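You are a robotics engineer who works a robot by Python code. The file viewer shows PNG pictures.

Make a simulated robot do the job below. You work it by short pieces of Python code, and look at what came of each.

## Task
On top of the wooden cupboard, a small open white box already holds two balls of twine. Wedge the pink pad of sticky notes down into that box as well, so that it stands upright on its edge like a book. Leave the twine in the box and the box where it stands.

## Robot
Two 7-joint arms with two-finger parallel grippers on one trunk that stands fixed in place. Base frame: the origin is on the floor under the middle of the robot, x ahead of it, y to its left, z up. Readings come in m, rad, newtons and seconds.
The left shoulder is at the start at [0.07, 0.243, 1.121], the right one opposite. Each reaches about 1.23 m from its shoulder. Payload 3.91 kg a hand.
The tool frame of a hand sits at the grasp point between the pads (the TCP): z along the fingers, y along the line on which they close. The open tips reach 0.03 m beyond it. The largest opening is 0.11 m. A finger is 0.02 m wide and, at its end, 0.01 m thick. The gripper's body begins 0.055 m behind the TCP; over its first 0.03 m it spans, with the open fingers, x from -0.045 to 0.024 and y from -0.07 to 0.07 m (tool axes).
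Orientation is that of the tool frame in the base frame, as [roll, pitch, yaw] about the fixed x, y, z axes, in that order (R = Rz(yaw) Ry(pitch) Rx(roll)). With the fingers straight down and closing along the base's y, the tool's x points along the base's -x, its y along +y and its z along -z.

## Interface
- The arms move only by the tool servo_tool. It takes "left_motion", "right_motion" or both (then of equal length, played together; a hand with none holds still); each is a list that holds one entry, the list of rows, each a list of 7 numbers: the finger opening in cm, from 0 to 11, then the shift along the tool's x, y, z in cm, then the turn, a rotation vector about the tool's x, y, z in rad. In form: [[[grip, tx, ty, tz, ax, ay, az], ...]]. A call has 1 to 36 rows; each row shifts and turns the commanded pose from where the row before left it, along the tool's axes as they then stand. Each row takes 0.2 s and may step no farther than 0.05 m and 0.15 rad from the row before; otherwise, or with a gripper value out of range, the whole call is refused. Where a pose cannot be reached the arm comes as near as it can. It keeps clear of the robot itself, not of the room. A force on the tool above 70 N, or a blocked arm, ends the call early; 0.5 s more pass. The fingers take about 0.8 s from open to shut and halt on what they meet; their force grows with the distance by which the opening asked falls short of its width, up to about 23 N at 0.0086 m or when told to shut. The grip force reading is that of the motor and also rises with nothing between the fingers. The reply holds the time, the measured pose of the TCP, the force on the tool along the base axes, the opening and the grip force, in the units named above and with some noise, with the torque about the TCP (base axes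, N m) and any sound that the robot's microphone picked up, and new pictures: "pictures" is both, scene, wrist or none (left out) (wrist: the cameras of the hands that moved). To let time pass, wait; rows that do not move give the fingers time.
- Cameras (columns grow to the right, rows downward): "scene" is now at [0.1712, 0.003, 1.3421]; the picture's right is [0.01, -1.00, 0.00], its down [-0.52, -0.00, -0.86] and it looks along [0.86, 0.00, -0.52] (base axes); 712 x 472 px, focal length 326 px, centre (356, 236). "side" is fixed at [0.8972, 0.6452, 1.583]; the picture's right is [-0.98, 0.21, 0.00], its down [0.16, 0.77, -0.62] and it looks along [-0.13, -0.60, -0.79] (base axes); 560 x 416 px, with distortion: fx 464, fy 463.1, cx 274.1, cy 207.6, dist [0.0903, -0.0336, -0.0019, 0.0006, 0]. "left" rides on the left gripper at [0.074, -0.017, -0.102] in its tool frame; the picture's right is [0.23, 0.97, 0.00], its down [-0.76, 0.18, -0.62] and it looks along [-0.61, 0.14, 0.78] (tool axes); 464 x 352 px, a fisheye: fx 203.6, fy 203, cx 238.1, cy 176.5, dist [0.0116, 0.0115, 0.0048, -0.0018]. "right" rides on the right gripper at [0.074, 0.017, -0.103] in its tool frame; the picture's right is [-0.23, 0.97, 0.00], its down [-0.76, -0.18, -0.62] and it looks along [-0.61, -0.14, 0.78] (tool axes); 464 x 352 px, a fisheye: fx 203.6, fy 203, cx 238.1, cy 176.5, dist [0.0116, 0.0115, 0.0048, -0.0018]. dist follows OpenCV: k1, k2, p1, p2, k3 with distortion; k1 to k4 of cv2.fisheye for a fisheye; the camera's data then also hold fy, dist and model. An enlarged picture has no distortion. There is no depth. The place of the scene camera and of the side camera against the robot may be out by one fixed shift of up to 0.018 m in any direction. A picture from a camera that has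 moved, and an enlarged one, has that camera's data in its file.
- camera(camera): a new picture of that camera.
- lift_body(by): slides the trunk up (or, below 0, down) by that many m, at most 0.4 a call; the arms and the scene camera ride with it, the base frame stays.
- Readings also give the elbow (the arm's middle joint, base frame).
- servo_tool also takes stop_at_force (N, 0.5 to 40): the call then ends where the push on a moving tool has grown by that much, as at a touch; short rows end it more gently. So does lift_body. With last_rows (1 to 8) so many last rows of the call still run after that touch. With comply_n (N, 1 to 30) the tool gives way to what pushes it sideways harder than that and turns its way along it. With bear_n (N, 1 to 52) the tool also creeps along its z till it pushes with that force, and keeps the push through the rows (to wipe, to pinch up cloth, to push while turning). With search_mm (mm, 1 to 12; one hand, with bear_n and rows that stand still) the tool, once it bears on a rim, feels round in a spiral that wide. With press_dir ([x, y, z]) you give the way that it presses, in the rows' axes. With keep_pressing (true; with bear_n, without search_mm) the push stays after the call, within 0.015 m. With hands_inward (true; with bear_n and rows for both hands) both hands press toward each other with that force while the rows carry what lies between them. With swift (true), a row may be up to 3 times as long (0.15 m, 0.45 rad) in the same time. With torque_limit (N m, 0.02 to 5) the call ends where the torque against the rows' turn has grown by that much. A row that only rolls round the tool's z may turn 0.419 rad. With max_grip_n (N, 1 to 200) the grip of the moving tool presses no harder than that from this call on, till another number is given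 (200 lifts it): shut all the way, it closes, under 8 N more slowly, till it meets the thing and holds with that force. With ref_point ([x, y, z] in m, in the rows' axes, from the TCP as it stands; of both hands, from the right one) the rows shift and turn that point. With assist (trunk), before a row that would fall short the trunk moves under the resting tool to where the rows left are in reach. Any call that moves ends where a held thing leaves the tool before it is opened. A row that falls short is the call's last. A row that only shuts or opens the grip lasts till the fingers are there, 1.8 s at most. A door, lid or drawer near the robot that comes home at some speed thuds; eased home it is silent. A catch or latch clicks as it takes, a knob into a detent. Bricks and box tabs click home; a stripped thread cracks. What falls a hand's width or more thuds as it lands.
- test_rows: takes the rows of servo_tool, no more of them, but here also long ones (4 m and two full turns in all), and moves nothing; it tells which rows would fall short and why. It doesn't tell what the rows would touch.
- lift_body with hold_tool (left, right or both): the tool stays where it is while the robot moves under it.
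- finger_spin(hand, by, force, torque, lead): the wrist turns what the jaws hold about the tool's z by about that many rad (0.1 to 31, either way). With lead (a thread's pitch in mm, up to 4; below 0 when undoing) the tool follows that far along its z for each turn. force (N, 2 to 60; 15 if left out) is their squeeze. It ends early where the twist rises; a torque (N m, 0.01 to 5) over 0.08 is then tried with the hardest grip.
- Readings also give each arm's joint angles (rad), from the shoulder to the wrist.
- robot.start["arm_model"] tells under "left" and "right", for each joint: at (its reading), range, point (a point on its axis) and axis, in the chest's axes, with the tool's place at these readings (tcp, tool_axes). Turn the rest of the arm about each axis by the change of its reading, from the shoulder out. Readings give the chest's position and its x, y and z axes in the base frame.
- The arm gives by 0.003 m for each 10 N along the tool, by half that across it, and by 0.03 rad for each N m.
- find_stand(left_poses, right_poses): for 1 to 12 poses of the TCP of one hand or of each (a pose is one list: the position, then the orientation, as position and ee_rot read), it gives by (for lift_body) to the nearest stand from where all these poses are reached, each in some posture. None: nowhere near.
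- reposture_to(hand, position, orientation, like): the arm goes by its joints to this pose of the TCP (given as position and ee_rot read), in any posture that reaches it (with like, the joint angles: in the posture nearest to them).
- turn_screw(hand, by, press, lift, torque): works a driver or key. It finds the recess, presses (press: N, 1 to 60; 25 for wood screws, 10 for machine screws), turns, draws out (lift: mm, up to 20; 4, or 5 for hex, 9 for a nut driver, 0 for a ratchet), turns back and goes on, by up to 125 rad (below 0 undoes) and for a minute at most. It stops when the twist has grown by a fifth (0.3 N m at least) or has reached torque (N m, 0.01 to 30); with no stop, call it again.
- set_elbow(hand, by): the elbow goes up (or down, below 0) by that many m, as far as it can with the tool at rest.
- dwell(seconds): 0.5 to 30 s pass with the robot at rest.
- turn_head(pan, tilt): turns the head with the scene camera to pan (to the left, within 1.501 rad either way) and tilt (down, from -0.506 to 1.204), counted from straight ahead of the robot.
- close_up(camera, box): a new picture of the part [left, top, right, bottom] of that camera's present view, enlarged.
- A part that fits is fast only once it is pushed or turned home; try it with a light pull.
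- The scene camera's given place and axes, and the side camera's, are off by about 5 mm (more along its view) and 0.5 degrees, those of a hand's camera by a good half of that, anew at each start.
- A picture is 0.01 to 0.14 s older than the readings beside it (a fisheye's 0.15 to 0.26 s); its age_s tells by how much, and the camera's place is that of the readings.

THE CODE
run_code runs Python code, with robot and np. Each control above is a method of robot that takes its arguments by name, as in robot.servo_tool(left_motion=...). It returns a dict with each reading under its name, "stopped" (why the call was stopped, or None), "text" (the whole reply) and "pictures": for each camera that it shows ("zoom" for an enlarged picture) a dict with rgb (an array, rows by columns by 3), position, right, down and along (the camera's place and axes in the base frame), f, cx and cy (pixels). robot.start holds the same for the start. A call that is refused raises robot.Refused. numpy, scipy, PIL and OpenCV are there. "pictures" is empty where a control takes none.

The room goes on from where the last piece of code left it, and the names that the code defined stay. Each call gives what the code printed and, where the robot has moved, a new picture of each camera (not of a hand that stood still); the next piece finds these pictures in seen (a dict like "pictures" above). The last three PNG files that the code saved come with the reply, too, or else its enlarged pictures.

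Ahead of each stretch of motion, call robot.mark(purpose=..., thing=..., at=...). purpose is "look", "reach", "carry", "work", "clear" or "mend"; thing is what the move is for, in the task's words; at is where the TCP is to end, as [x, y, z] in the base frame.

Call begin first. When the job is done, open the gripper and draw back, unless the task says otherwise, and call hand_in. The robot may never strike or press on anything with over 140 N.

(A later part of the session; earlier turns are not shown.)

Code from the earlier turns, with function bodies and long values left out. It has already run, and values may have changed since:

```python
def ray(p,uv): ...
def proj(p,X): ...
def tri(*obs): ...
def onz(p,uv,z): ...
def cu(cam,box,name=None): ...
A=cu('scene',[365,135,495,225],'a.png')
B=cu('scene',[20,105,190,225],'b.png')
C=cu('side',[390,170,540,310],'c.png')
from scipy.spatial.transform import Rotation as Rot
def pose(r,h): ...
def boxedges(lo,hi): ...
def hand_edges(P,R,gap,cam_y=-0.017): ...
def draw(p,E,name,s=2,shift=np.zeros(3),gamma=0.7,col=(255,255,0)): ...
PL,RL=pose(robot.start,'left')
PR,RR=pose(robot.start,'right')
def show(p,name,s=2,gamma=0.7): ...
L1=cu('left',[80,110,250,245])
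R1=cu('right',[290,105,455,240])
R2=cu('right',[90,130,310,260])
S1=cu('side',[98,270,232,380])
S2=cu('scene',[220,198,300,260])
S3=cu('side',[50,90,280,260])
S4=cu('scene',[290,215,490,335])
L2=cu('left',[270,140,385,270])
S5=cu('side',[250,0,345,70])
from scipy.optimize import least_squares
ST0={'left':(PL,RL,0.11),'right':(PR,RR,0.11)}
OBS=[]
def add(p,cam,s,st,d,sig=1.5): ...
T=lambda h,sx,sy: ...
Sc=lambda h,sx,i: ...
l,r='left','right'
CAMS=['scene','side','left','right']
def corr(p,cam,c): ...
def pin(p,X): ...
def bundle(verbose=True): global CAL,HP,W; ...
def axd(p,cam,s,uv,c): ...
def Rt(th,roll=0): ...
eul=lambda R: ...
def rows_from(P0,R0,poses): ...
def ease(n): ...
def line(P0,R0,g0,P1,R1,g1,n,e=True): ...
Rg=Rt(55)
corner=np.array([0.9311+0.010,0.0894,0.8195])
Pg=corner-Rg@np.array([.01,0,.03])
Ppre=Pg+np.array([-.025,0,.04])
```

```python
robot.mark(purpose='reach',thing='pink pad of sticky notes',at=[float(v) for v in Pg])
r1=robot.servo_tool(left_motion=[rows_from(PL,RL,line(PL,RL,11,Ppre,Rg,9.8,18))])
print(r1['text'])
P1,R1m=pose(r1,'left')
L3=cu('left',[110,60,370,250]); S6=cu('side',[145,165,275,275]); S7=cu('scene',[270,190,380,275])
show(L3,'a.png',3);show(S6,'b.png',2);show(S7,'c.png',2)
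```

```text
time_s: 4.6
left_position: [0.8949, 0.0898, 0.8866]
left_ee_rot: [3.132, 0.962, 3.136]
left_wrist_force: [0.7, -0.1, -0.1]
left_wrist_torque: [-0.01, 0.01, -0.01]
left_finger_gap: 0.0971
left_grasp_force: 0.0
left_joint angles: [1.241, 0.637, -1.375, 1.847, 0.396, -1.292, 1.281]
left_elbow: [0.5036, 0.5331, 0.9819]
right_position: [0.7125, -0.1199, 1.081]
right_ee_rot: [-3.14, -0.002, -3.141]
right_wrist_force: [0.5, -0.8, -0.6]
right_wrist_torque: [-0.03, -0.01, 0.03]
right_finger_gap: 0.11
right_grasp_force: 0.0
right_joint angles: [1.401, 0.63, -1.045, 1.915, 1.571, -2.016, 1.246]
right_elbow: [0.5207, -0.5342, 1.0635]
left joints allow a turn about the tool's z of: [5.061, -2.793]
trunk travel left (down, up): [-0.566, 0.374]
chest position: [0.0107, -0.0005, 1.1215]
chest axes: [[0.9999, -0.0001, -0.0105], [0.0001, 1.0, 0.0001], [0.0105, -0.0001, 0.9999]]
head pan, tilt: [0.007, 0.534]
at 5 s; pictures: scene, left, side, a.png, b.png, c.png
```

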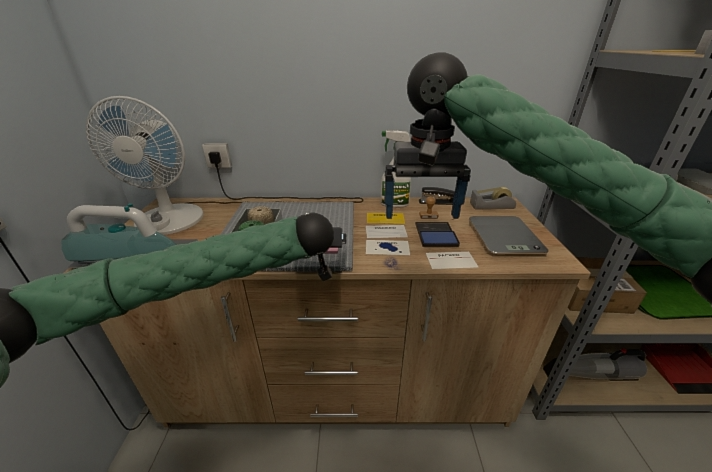

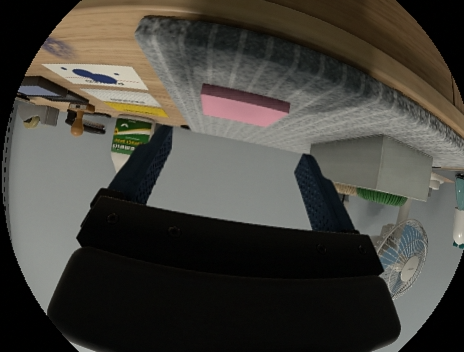

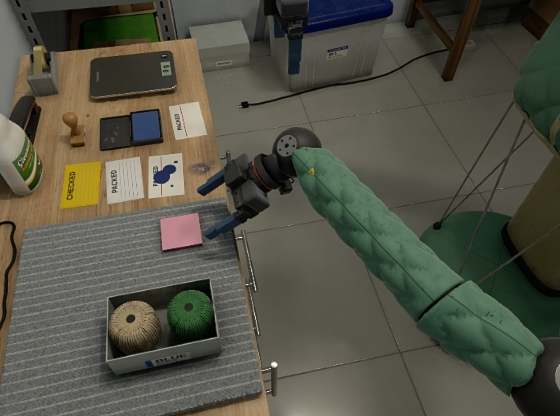

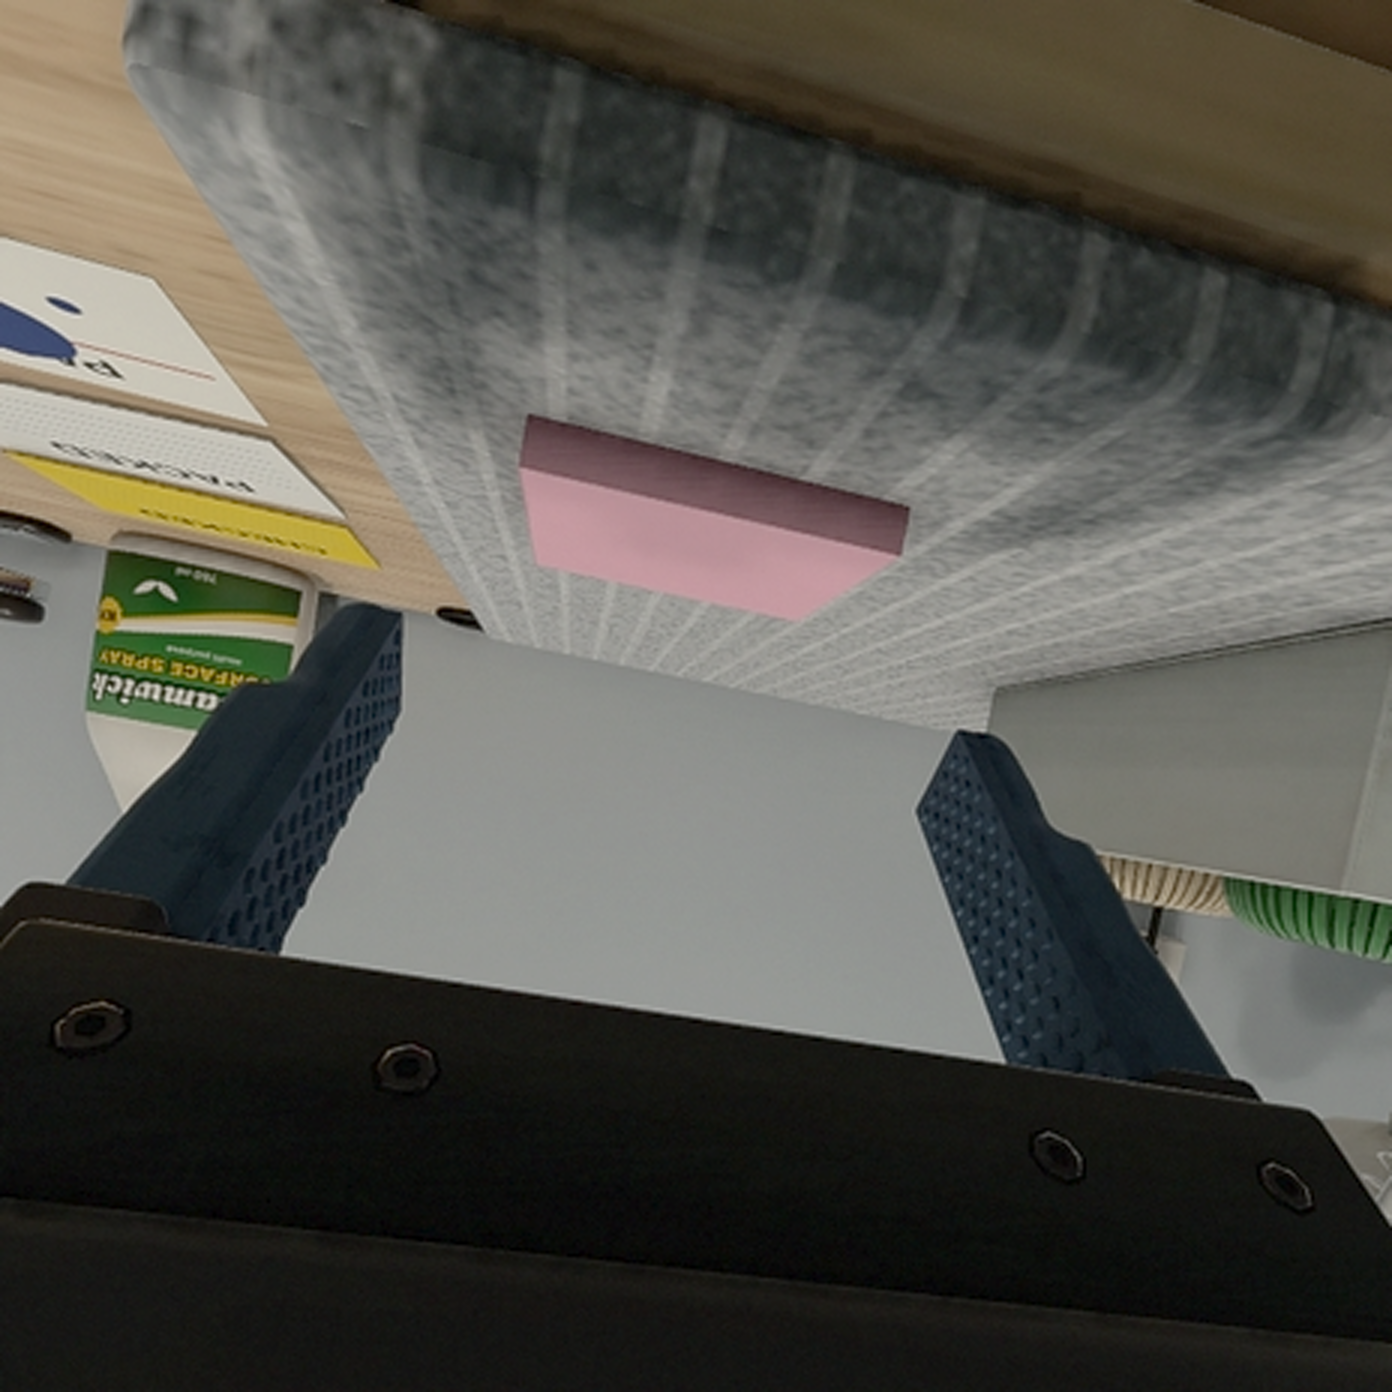

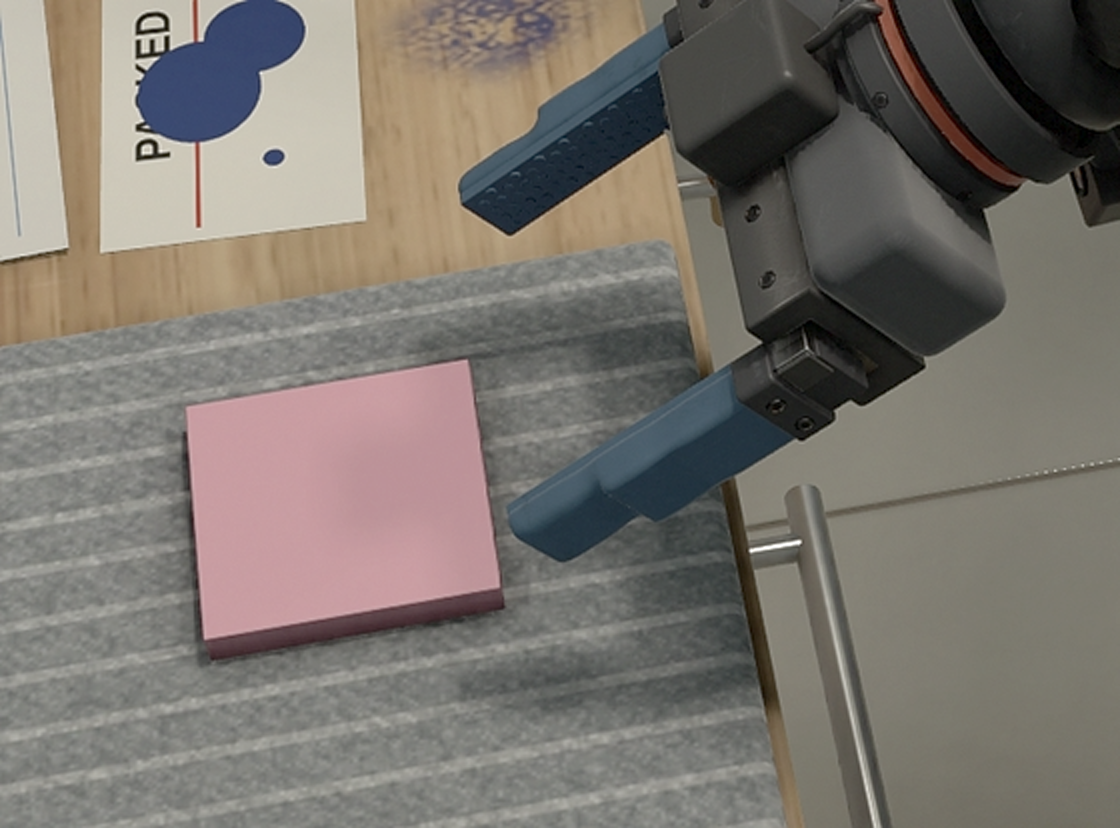

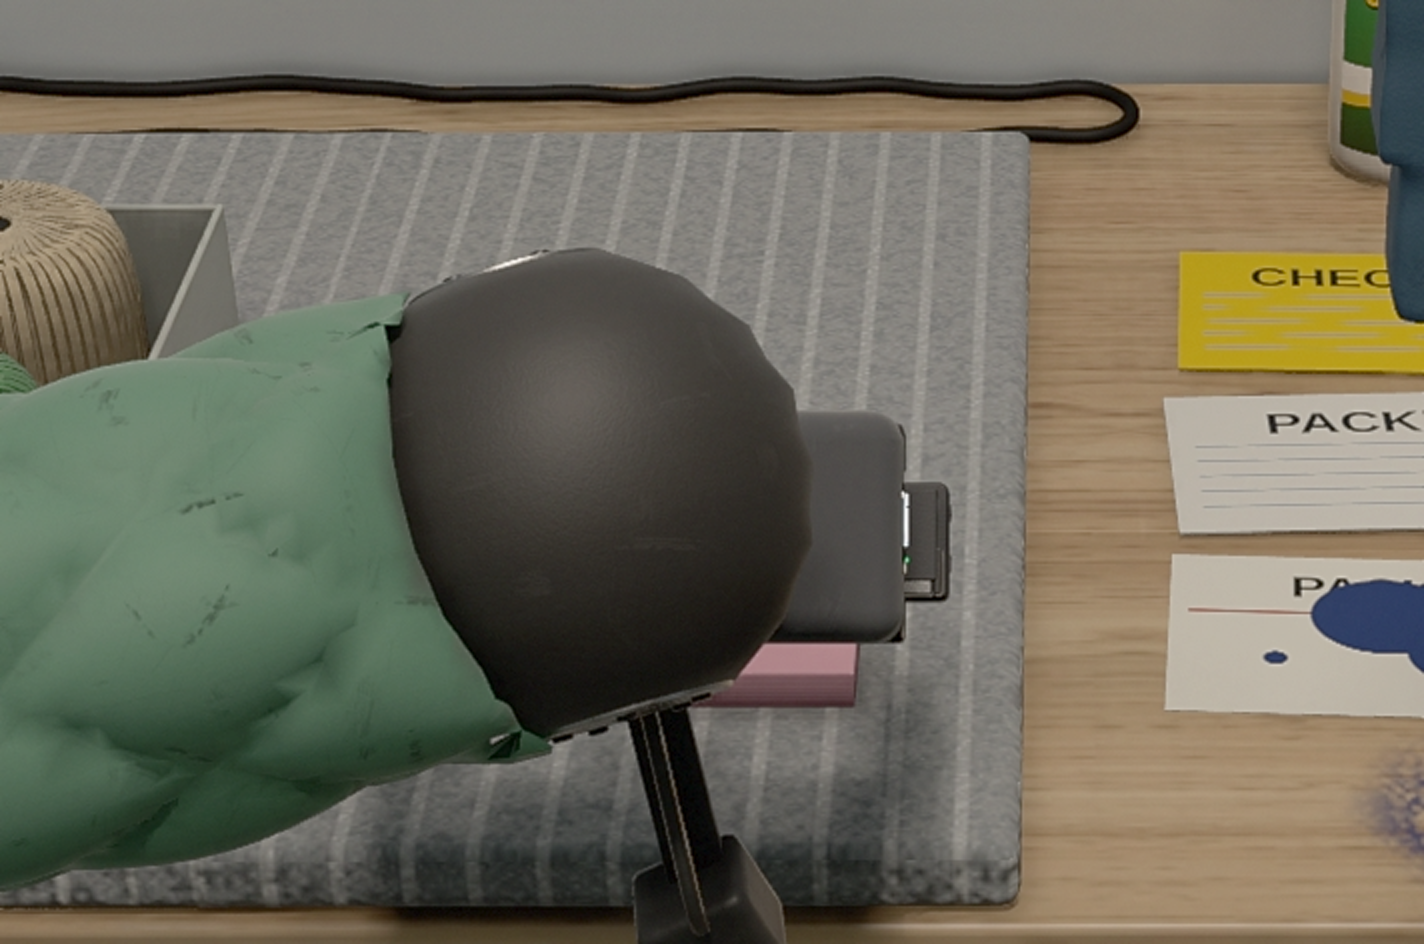

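```python
Mc=lambda p:np.stack([p['right'],p['down'],p['along']],1)
Rtc=RL.T@Mc(L1); ptc=RL.T@(L1['position']-PL)
def toolof(p):
    R=Rot.from_matrix(Mc(p)@Rtc.T).as_matrix(); return p['position']-R@ptc,R
print(toolof(L3)[0],toolof(seen['left'])[0],P1, eul(toolof(L3)[1]))
ST1={'left':(*toolof(L3),0.0975)}
add(L3,l,3,ST1,dict(pNR=(519,466),pNL=(901,556),pNLb=(910,507),pFR=(538,565),pFL=(805,620),d1=(64,305),c1NL=(156,278),c1FL=(269,425),bNR=(1338,891)),3)
add(L3,l,3,ST1,{T(l,1,-1):(402,614),T(l,-1,-1):(401,708),T(l,1,1):(958,730),T(l,-1,1):(916,810)},4)
add(S6,'side',2,ST1,{T(l,-1,-1):(460,203),T(l,1,-1):(510,237),Sc(l,-1,1):(753,213),Sc(l,-1,2):(767,280)},2)
bundle()
```

```text
[0.8954 0.0889 0.8857] [0.8954 0.0889 0.8857] [0.8949 0.0898 0.8866] [np.float64(3.1355374980727975), np.float64(0.9617302115685593), np.float64(3.1409409020371433)]
rms 0.5667680557946256 
 [[ 0.0016 -0.0001  0.0062 -0.0015  0.0036  0.004 ]
 [ 0.0009  0.0012 -0.0019  0.0029  0.0031  0.0039]
 [-0.0001 -0.0045  0.0011 -0.0001 -0.0007 -0.0011]
 [ 0.0023 -0.0011  0.002  -0.0072 -0.0033 -0.008 ]] [ 0.005  -0.0001 -0.0078] [ 0.0095  0.0291  0.023   0.025   0.0457 -0.0642]
big scene hR [-0.5714 -2.5373]
big side ('T', 'left', -1, -1) [1.0858 2.29  ]
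bFL [1.0939 0.344  0.8773] [0.0009 0.0004 0.0006]
bFR [1.0936 0.2348 0.8777] [0.0008 0.0005 0.0007]
bNL [0.9246 0.344  0.8765] [0.0007 0.0004 0.0006]
bNLb [0.9249 0.3442 0.818 ] [0.0008 0.0004 0.0007]
bNR [0.9245 0.2346 0.8768] [0.0007 0.0003 0.0005]
c1FL [ 1.0309 -0.0305  0.8011] [0.0008 0.0005 0.0006]
c1FR [ 1.0241 -0.157   0.8016] [0.0008 0.0008 0.0008]
c1NL [ 0.9554 -0.0263  0.8014] [0.0009 0.0005 0.0006]
c1NR [ 0.9485 -0.1531  0.8014] [0.0008 0.0006 0.0008]
c2FL [ 0.9589 -0.199   0.802 ] [0.0008 0.0007 0.0008]
c2FR [ 0.9654 -0.3252  0.8022] [0.0009 0.0008 0.0009]
c2NL [ 0.8838 -0.203   0.802 ] [0.0008 0.0006 0.0009]
c2NR [ 0.8898 -0.3286  0.8025] [0.0008 0.0009 0.001 ]
d1 [ 0.9796 -0.0564  0.8013] [0.0008 0.0005 0.0006]
d2 [ 0.9652 -0.1276  0.8016] [0.0008 0.0007 0.0008]
dh [ 0.8385 -0.1959  0.7424] [0.0009 0.0007 0.0011]
green [0.9641 0.2895 0.8911] [0.0007 0.0004 0.0005]
hL [0.8375 0.1634 0.663 ] [0.0013 0.0006 0.0014]
hR [ 0.8379 -0.0039  0.6631] [0.0012 0.0006 0.0018]
pFL [1.0065 0.1279 0.8284] [0.0008 0.0005 0.0007]
pFR [1.0066 0.0523 0.8286] [0.0008 0.0005 0.0006]
pNL [0.9314 0.1276 0.828 ] [0.0008 0.0004 0.0006]
pNLb [0.9316 0.1273 0.8187] [0.0008 0.0004 0.0006]
pNR [0.9311 0.0521 0.8282] [0.0008 0.0004 0.0006]
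tan [1.054  0.2895 0.8911] [0.0008 0.0004 0.0006]
at 5 s; pictures: none, as the robot has not moved
```

```python
corner=np.array([0.9313+0.010,0.0899,0.8188]); Pg=corner-Rg@np.array([.01,0,.03])
Pc=(ST1['left'][0]+P1)/2
r2=robot.servo_tool(left_motion=[rows_from(Pc,Rg,line(Pc,Rg,9.8,Pg,Rg,9.2,8))],stop_at_force=5)
print(r2['stopped'],Pg,r2['left_position'],r2['left_ee_rot'],r2['left_wrist_force'])
if r2['stopped'] is None and np.linalg.norm(np.array(r2['left_position'])-Pg)<0.0025:
    r3=robot.servo_tool(left_motion=[[[6.0,0,0,0,0,0,0]]])
    print(r3['text'])
L4=cu('left',[150,90,330,210]); S8=cu('side',[145,180,265,275])
show(L4,'a.png',2);show(S8,'b.png',2)
```

```text
None [0.9225 0.0899 0.8442] [0.9237, 0.0905, 0.8465] [3.132, 0.96, 3.128] [0.5, 0.0, 0.0]
at 7 s; pictures: scene, left, side, a.png, b.png
```

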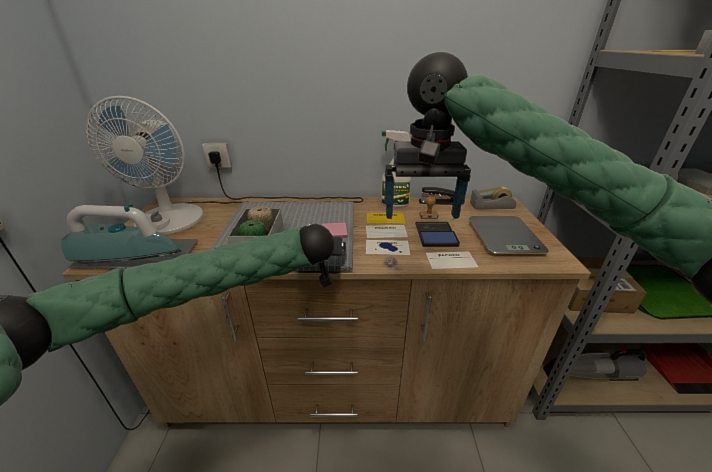

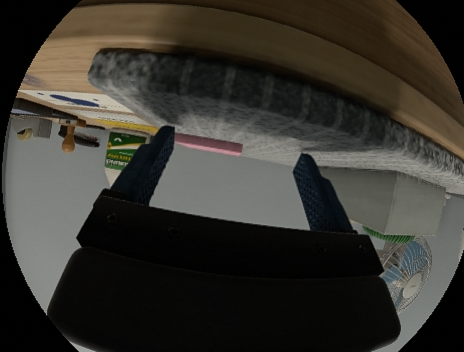

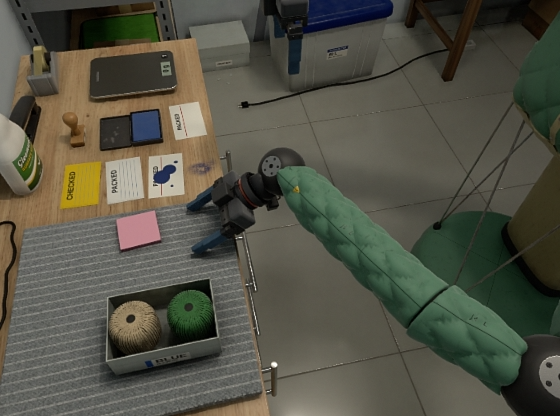

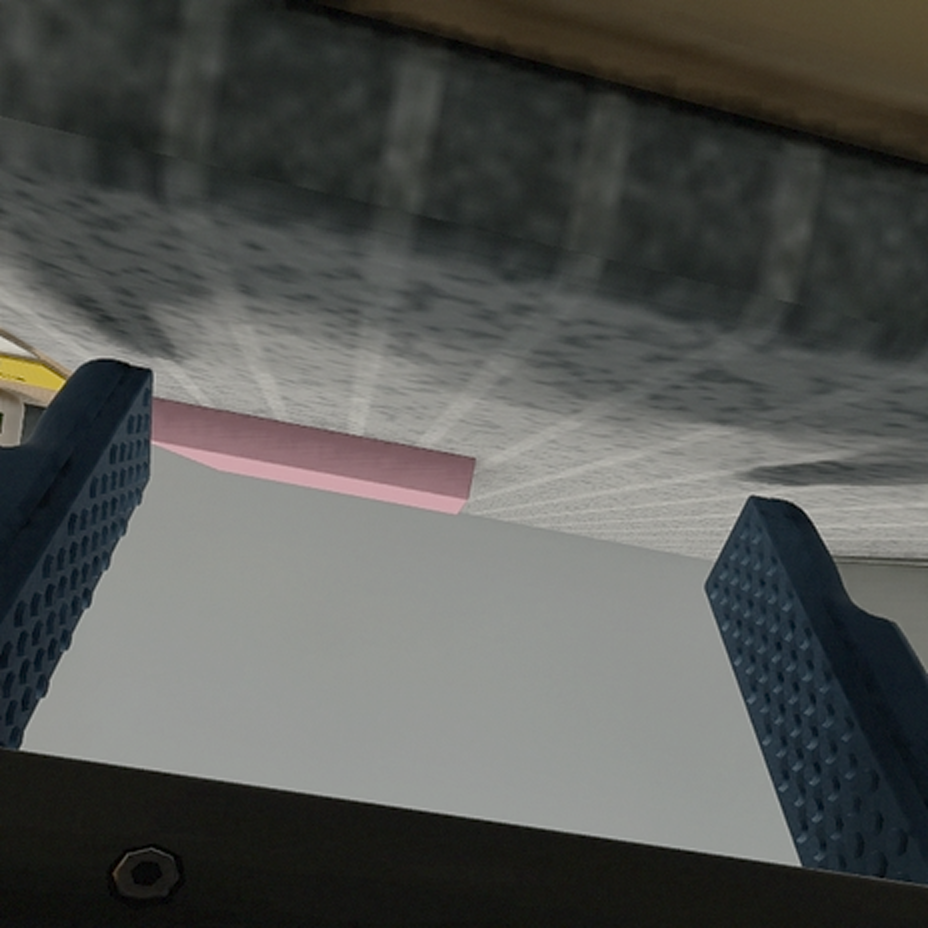

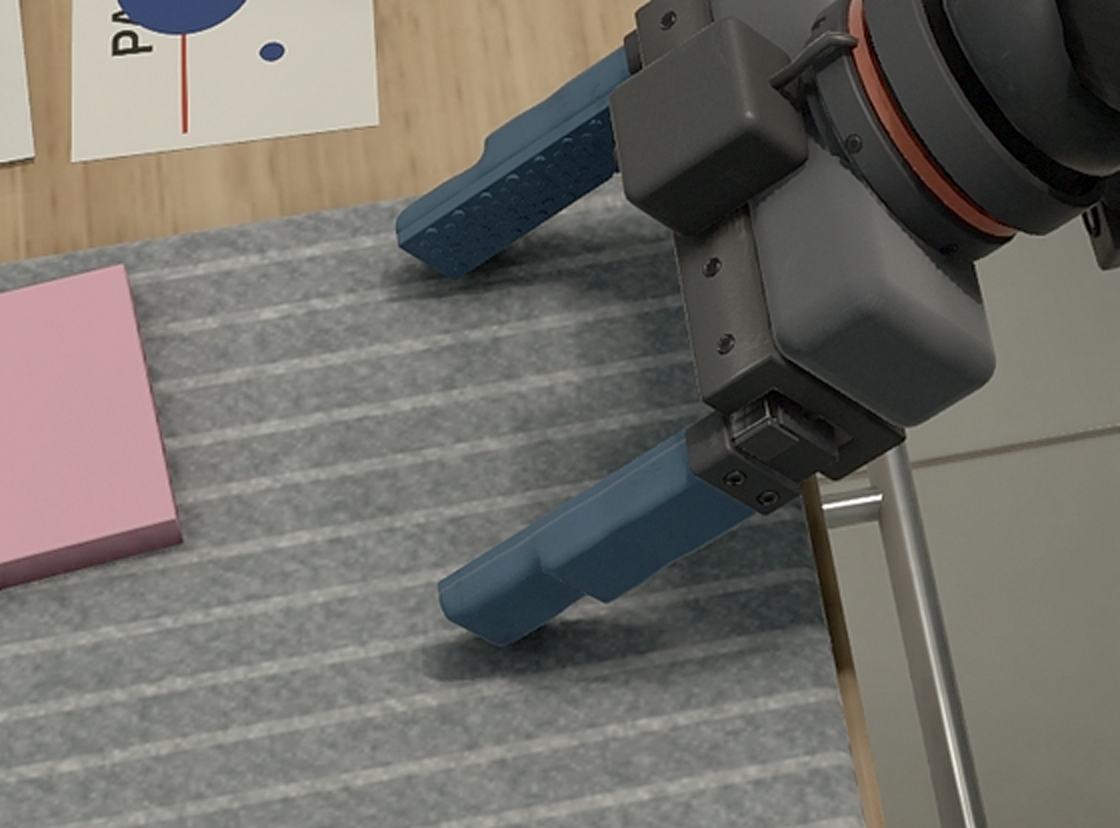

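```python
S9=cu('side',[95,195,190,265]); S10=cu('scene',[285,200,385,266]); S11=cu('side',[98,270,232,380])
show(S9,'a.png',2);show(S10,'b.png',2)
rim=[(W[a],W[b]) for a,b in [('bFL','bFR'),('bFR','bNR'),('bNR','bNL'),('bNL','bFL')]]
draw(corr(S11,'side',CAL),rim,'c.png')
print(r2['text'],toolof(L4)[0])
```

```text
time_s: 7.1
left_position: [0.9237, 0.0905, 0.8465]
left_ee_rot: [3.132, 0.96, 3.128]
left_wrist_force: [0.5, 0.0, 0.0]
left_wrist_torque: [0.03, 0.01, -0.01]
left_finger_gap: 0.094
left_grasp_force: 0.0
left_joint angles: [1.211, 0.613, -1.391, 1.758, 0.363, -1.21, 1.276]
left_elbow: [0.5051, 0.5226, 0.9614]
right_position: [0.7126, -0.12, 1.0809]
right_ee_rot: [-3.14, -0.002, -3.141]
right_wrist_force: [0.0, -0.1, 0.4]
right_wrist_torque: [-0.02, -0.01, 0.02]
right_finger_gap: 0.11
right_grasp_force: 0.1
right_joint angles: [1.401, 0.63, -1.045, 1.915, 1.573, -2.016, 1.246]
right_elbow: [0.522, -0.5347, 1.063]
left joints allow a turn about the tool's z of: [5.061, -2.793]
trunk travel left (down, up): [-0.566, 0.374]
chest position: [0.0109, -0.0006, 1.1212]
chest axes: [[0.9999, 0.0, -0.0107], [0.0, 1.0, 0.0001], [0.0107, -0.0001, 0.9999]]
head pan, tilt: [0.007, 0.534] [0.9235 0.0895 0.8453]
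at 7 s; pictures: a.png, b.png, c.png
```

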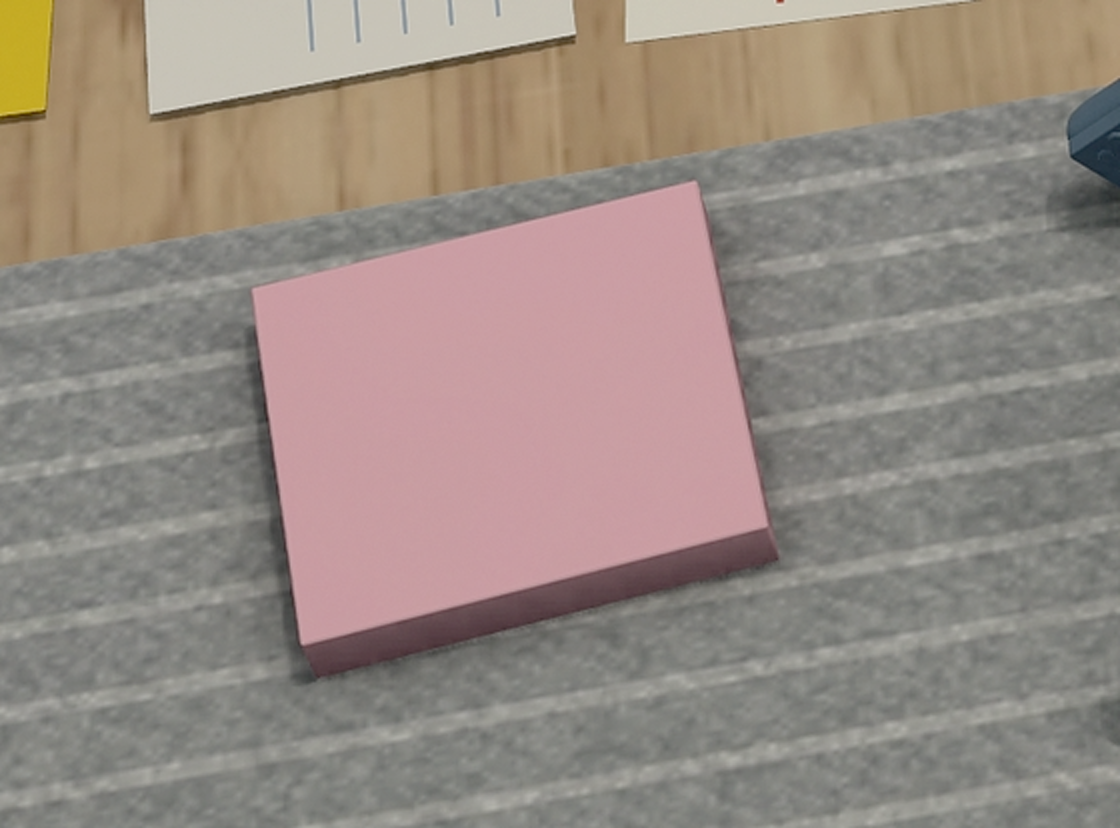

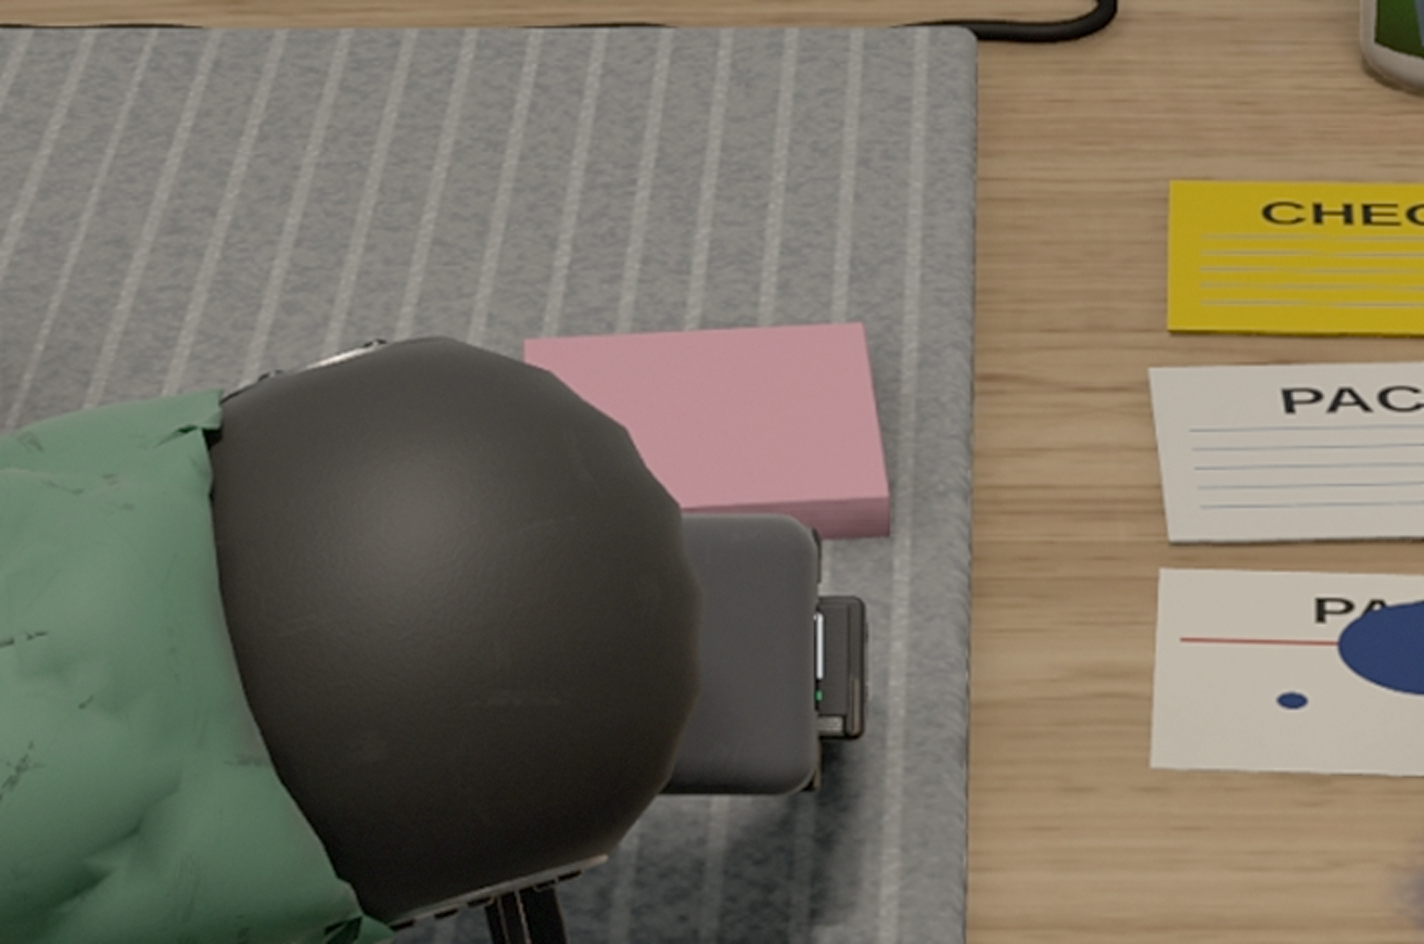

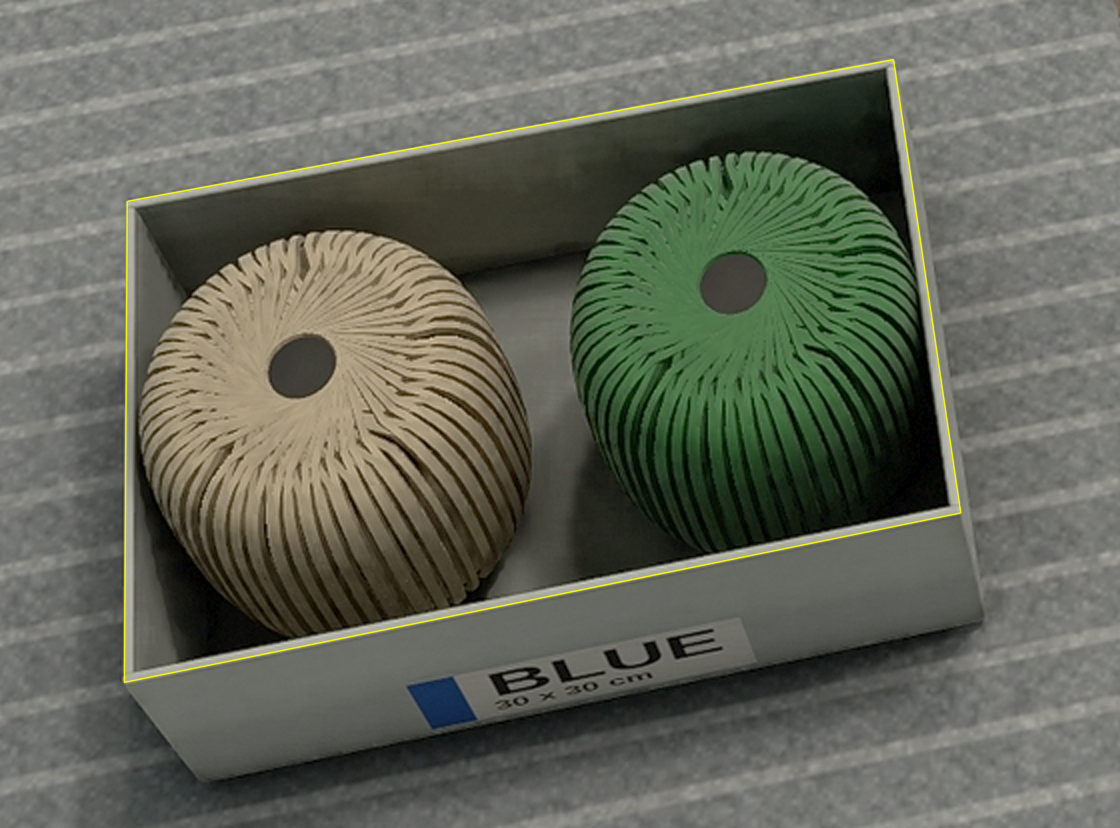

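```python
u=lambda uv,s:(np.array(uv)+.5)/s-.5
c9=corr(S9,'side',CAL);c10=corr(S10,'scene',CAL);c4=corr(L4,'left',CAL)
print(tri((c9,u((252,288),2)),(c10,u((863,323),2))),tri((c9,u((301,645),2)),(c10,u((524,340),2))),tri((c9,u((697,181),2)),(c10,u((889,495),2))),tri((c9,u((768,526),2)),(c4,u((469,499),2))),tri((c9,u((778,559),2)),(c4,u((476,458),2))),sep='\n')
Q={k:onz(c9,u(uv,2),0.8283) for k,uv in dict(FR=(252,288),NR=(697,181),NL=(768,526),FL=(301,645)).items()}
print(Q)
ex=Q['FR']-Q['NR']+Q['FL']-Q['NL']; ey=Q['NL']-Q['NR']+Q['FL']-Q['FR']
yaw=(np.arctan2(ex[1],ex[0])+np.arctan2(-ey[0],ey[1]))/2
pc=np.mean(list(Q.values()),0); print(pc,np.degrees(yaw),np.linalg.norm(ex)/2,np.linalg.norm(ey)/2)
Rz=Rot.from_rotvec([0,0,yaw]).as_matrix()
Rg2=Rz@Rt(48)
corner=pc+Rz@np.array([-.0378+.010,0,0]);corner[2]=0.8186
Pg2=corner-Rg2@np.array([.01,0,.03]);print(Pg2)
Pcmd=Ppre+(Pg-Pc); print(Pcmd)
print(robot.test_rows(left_motion=[rows_from(Pcmd,Rg,[(Pg2,Rg2,10)])])['text'])
```

```text
(array([1.091 , 0.0346, 0.8285]), [np.float64(2.5561419064074573e-06), np.float64(2.5561419065152626e-06)])
(array([1.0839, 0.1097, 0.8282]), [np.float64(2.07749997813315e-05), np.float64(2.077499978135755e-05)])
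(array([1.0159, 0.0272, 0.8287]), [np.float64(0.00028052537761386656), np.float64(0.0002805253776138348)])
(array([1.0088, 0.1006, 0.826 ]), [np.float64(4.403639181006375e-05), np.float64(4.403639181000888e-05)])
(array([1.009 , 0.1006, 0.8164]), [np.float64(0.00015610190505151424), np.float64(0.00015610190505144166)])
{'FR': array([1.0911, 0.0345, 0.8283]), 'NR': array([1.0158, 0.0271, 0.8283]), 'NL': array([1.0084, 0.1024, 0.8283]), 'FL': array([1.0839, 0.1099, 0.8283])}
[1.0498 0.0685 0.8283] 5.56610241712525 0.07571010470388129 0.07565525353172885
[1.0066 0.0642 0.8461]
[0.9246 0.09   0.8429]
every row is in reach
at 7 s; pictures: scene, side
```

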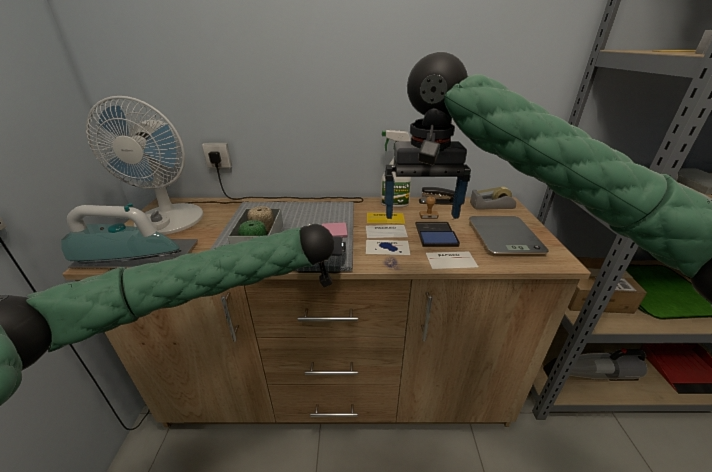

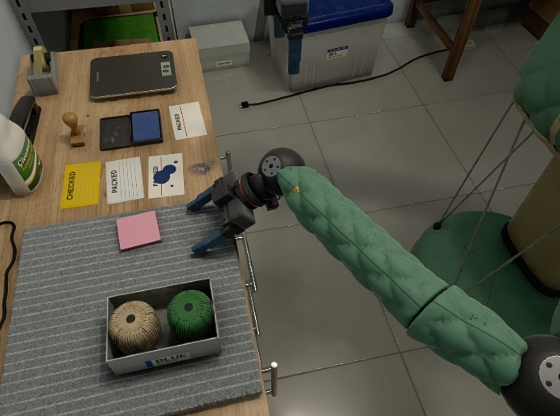

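```python
def bez(C,s):
    C=[np.array(c,float) for c in C]
    while len(C)>1: C=[a+(b-a)*s for a,b in zip(C,C[1:])]
    return C[0]
P0=np.array([0.9236,0.0900,0.8461]); R0=Rot.from_matrix([pose(r2,'left')[1],toolof(L4)[1]]).mean().as_matrix()
rv=Rot.from_matrix(R0.T@Rg2).as_rotvec()
poses=[]
for s in ease(10):
    k=1-(1-s)**2
    poses.append((bez([P0,P0+[.02,-.018,.012],Pg2+Rz@[-.035,0,.010],Pg2],s),R0@Rot.from_rotvec(rv*k).as_matrix(),9.8))
robot.mark(purpose='reach',thing='pink pad of sticky notes',at=[float(v) for v in Pg2])
r3=robot.servo_tool(left_motion=[rows_from(P0,R0,poses)])
print(r3['stopped'],Pg2,r3['left_position'],r3['left_ee_rot'],eul(Rg2),r3['left_wrist_force'],r3['left_finger_gap'])
L5=cu('left',[150,90,330,210]); S12=cu('side',[105,180,225,275])
print(toolof(L5)[0])
show(L5,'a.png',2);show(S12,'b.png',2)
```

```text
None [1.0066 0.0642 0.8461] [1.0068, 0.0649, 0.8456] [-3.137, 0.836, -3.037] [np.float64(-3.141592653589793), np.float64(0.837758040957278), np.float64(-3.044445839907743)] [0.1, 0.0, 1.2] 0.0984
[1.0057 0.0634 0.8444]
at 9 s; pictures: scene, left, side, a.png, b.png
```

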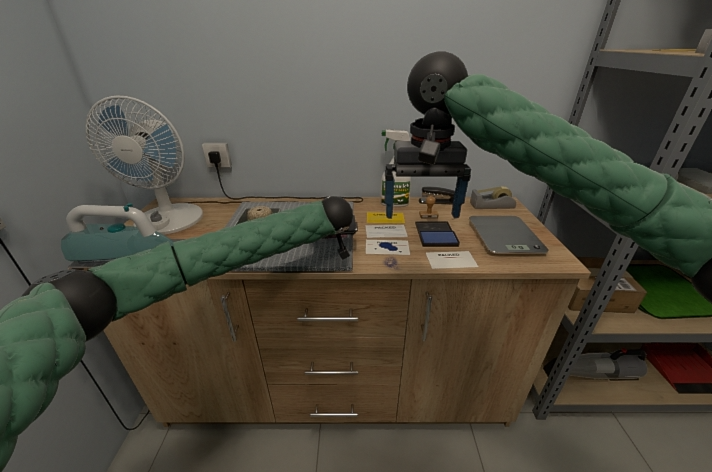

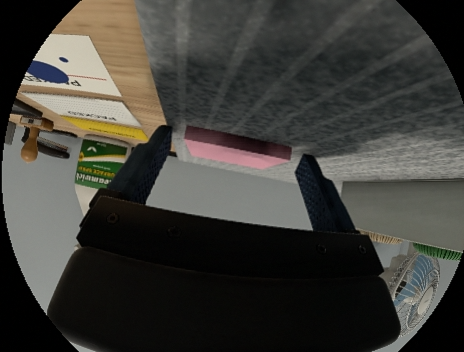

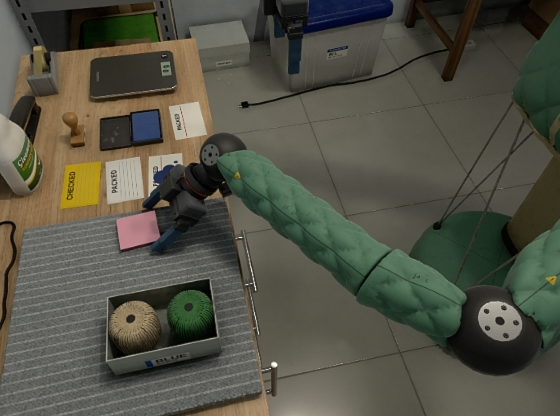

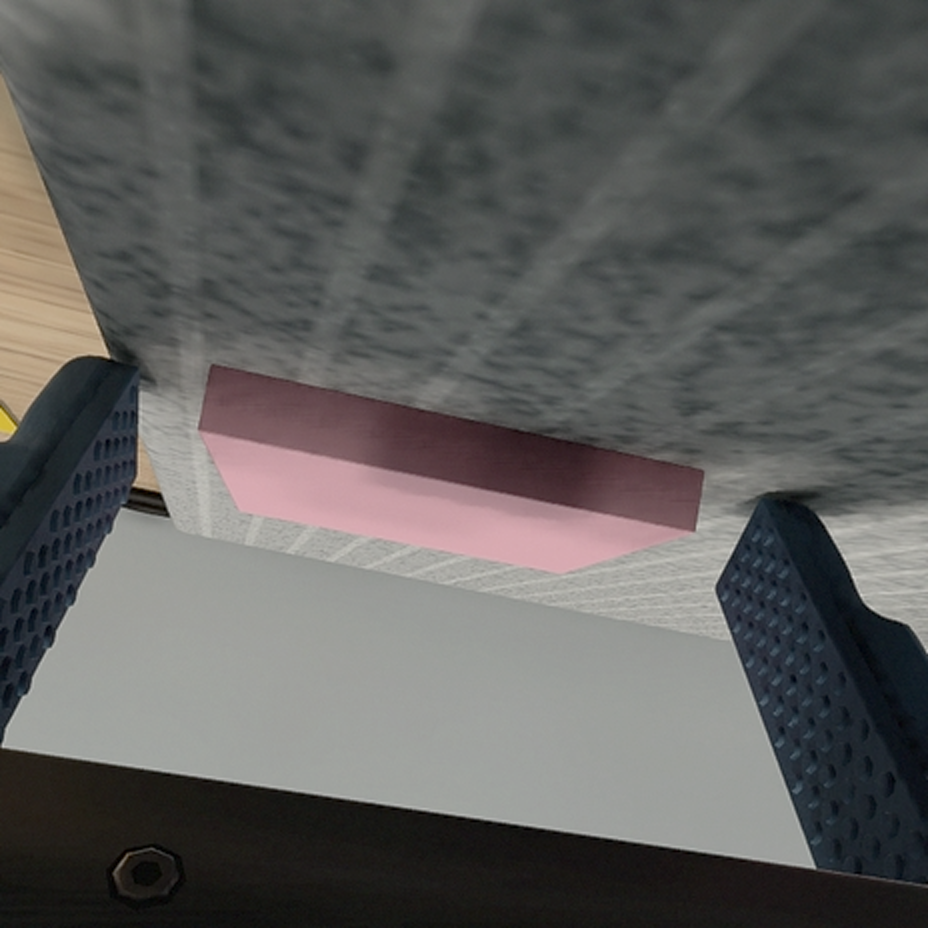

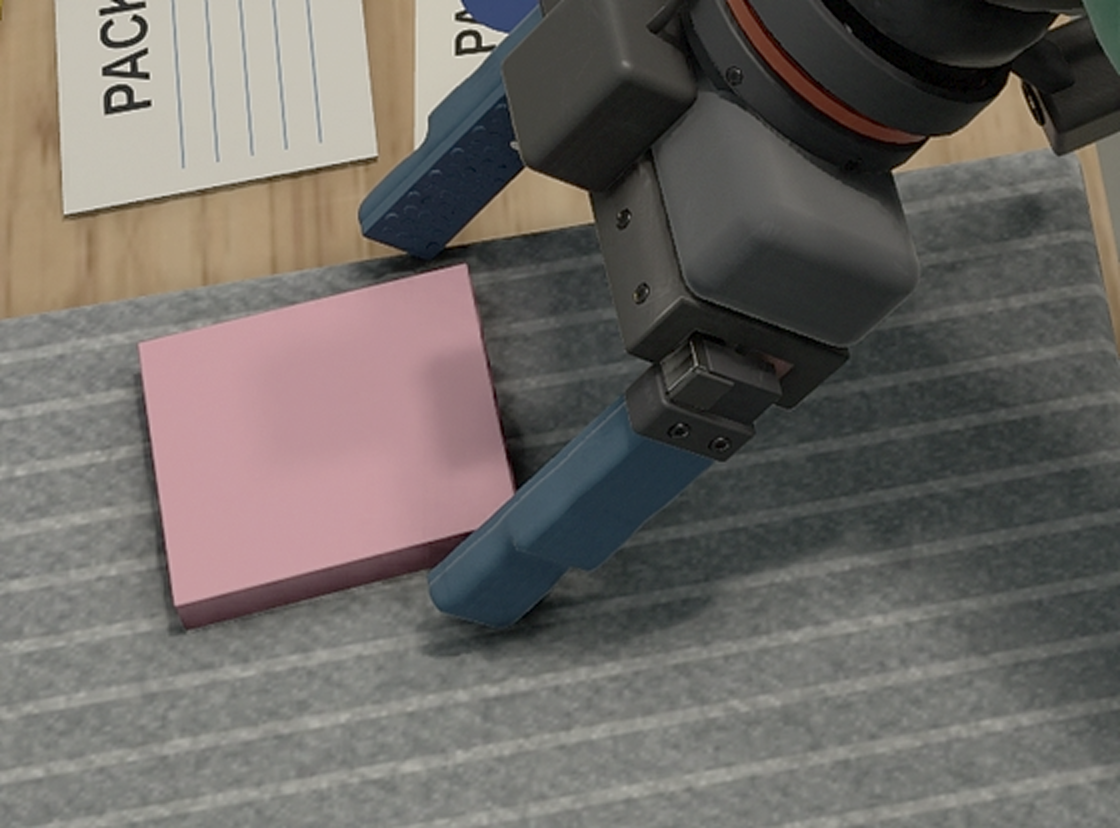

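```python
r4=robot.servo_tool(left_motion=[[[8.6,0,0,0,0,0,0],[7.6,0,0,0,0,0,0],[6.0,0,0,0,0,0,0]]])
print(r4['text'])
L6=cu('left',[150,90,330,210]); S13=cu('side',[105,180,225,275])
print(toolof(L6)[0])
show(L6,'a.png',2);show(S13,'b.png',2)
```

```text
time_s: 10.5
left_position: [1.0069, 0.0647, 0.8455]
left_ee_rot: [-3.141, 0.837, -3.042]
left_wrist_force: [1.0, 0.1, 0.3]
left_mean force: [-0.18, 0.01, 1.05]
left_wrist_torque: [0.02, -0.03, -0.03]
left_finger_gap: 0.0751
left_grasp_force: 22.8
left_joint angles: [1.269, 0.456, -1.375, 1.475, 0.517, -1.239, 1.215]
left_elbow: [0.5546, 0.4484, 0.9771]
right_position: [0.7121, -0.1215, 1.0801]
right_ee_rot: [-3.14, -0.002, -3.141]
right_wrist_force: [-0.5, -0.6, -0.1]
right_mean force: [-0.07, 0.26, -0.17]
right_wrist_torque: [-0.01, 0.0, -0.02]
right_finger_gap: 0.11
right_grasp_force: 0.1
right_joint angles: [1.403, 0.63, -1.044, 1.915, 1.573, -2.016, 1.246]
right_elbow: [0.5225, -0.5343, 1.0647]
left joints allow a turn about the tool's z of: [4.887, -2.793]
trunk travel left (down, up): [-0.566, 0.374]
chest position: [0.0128, -0.0002, 1.1198]
chest axes: [[0.9999, 0.0, -0.0112], [0.0, 1.0, 0.0007], [0.0112, -0.0007, 0.9999]]
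head pan, tilt: [0.007, 0.534]
[1.0057 0.0633 0.8443]
at 11 s; pictures: scene, left, side, a.png, b.png
```

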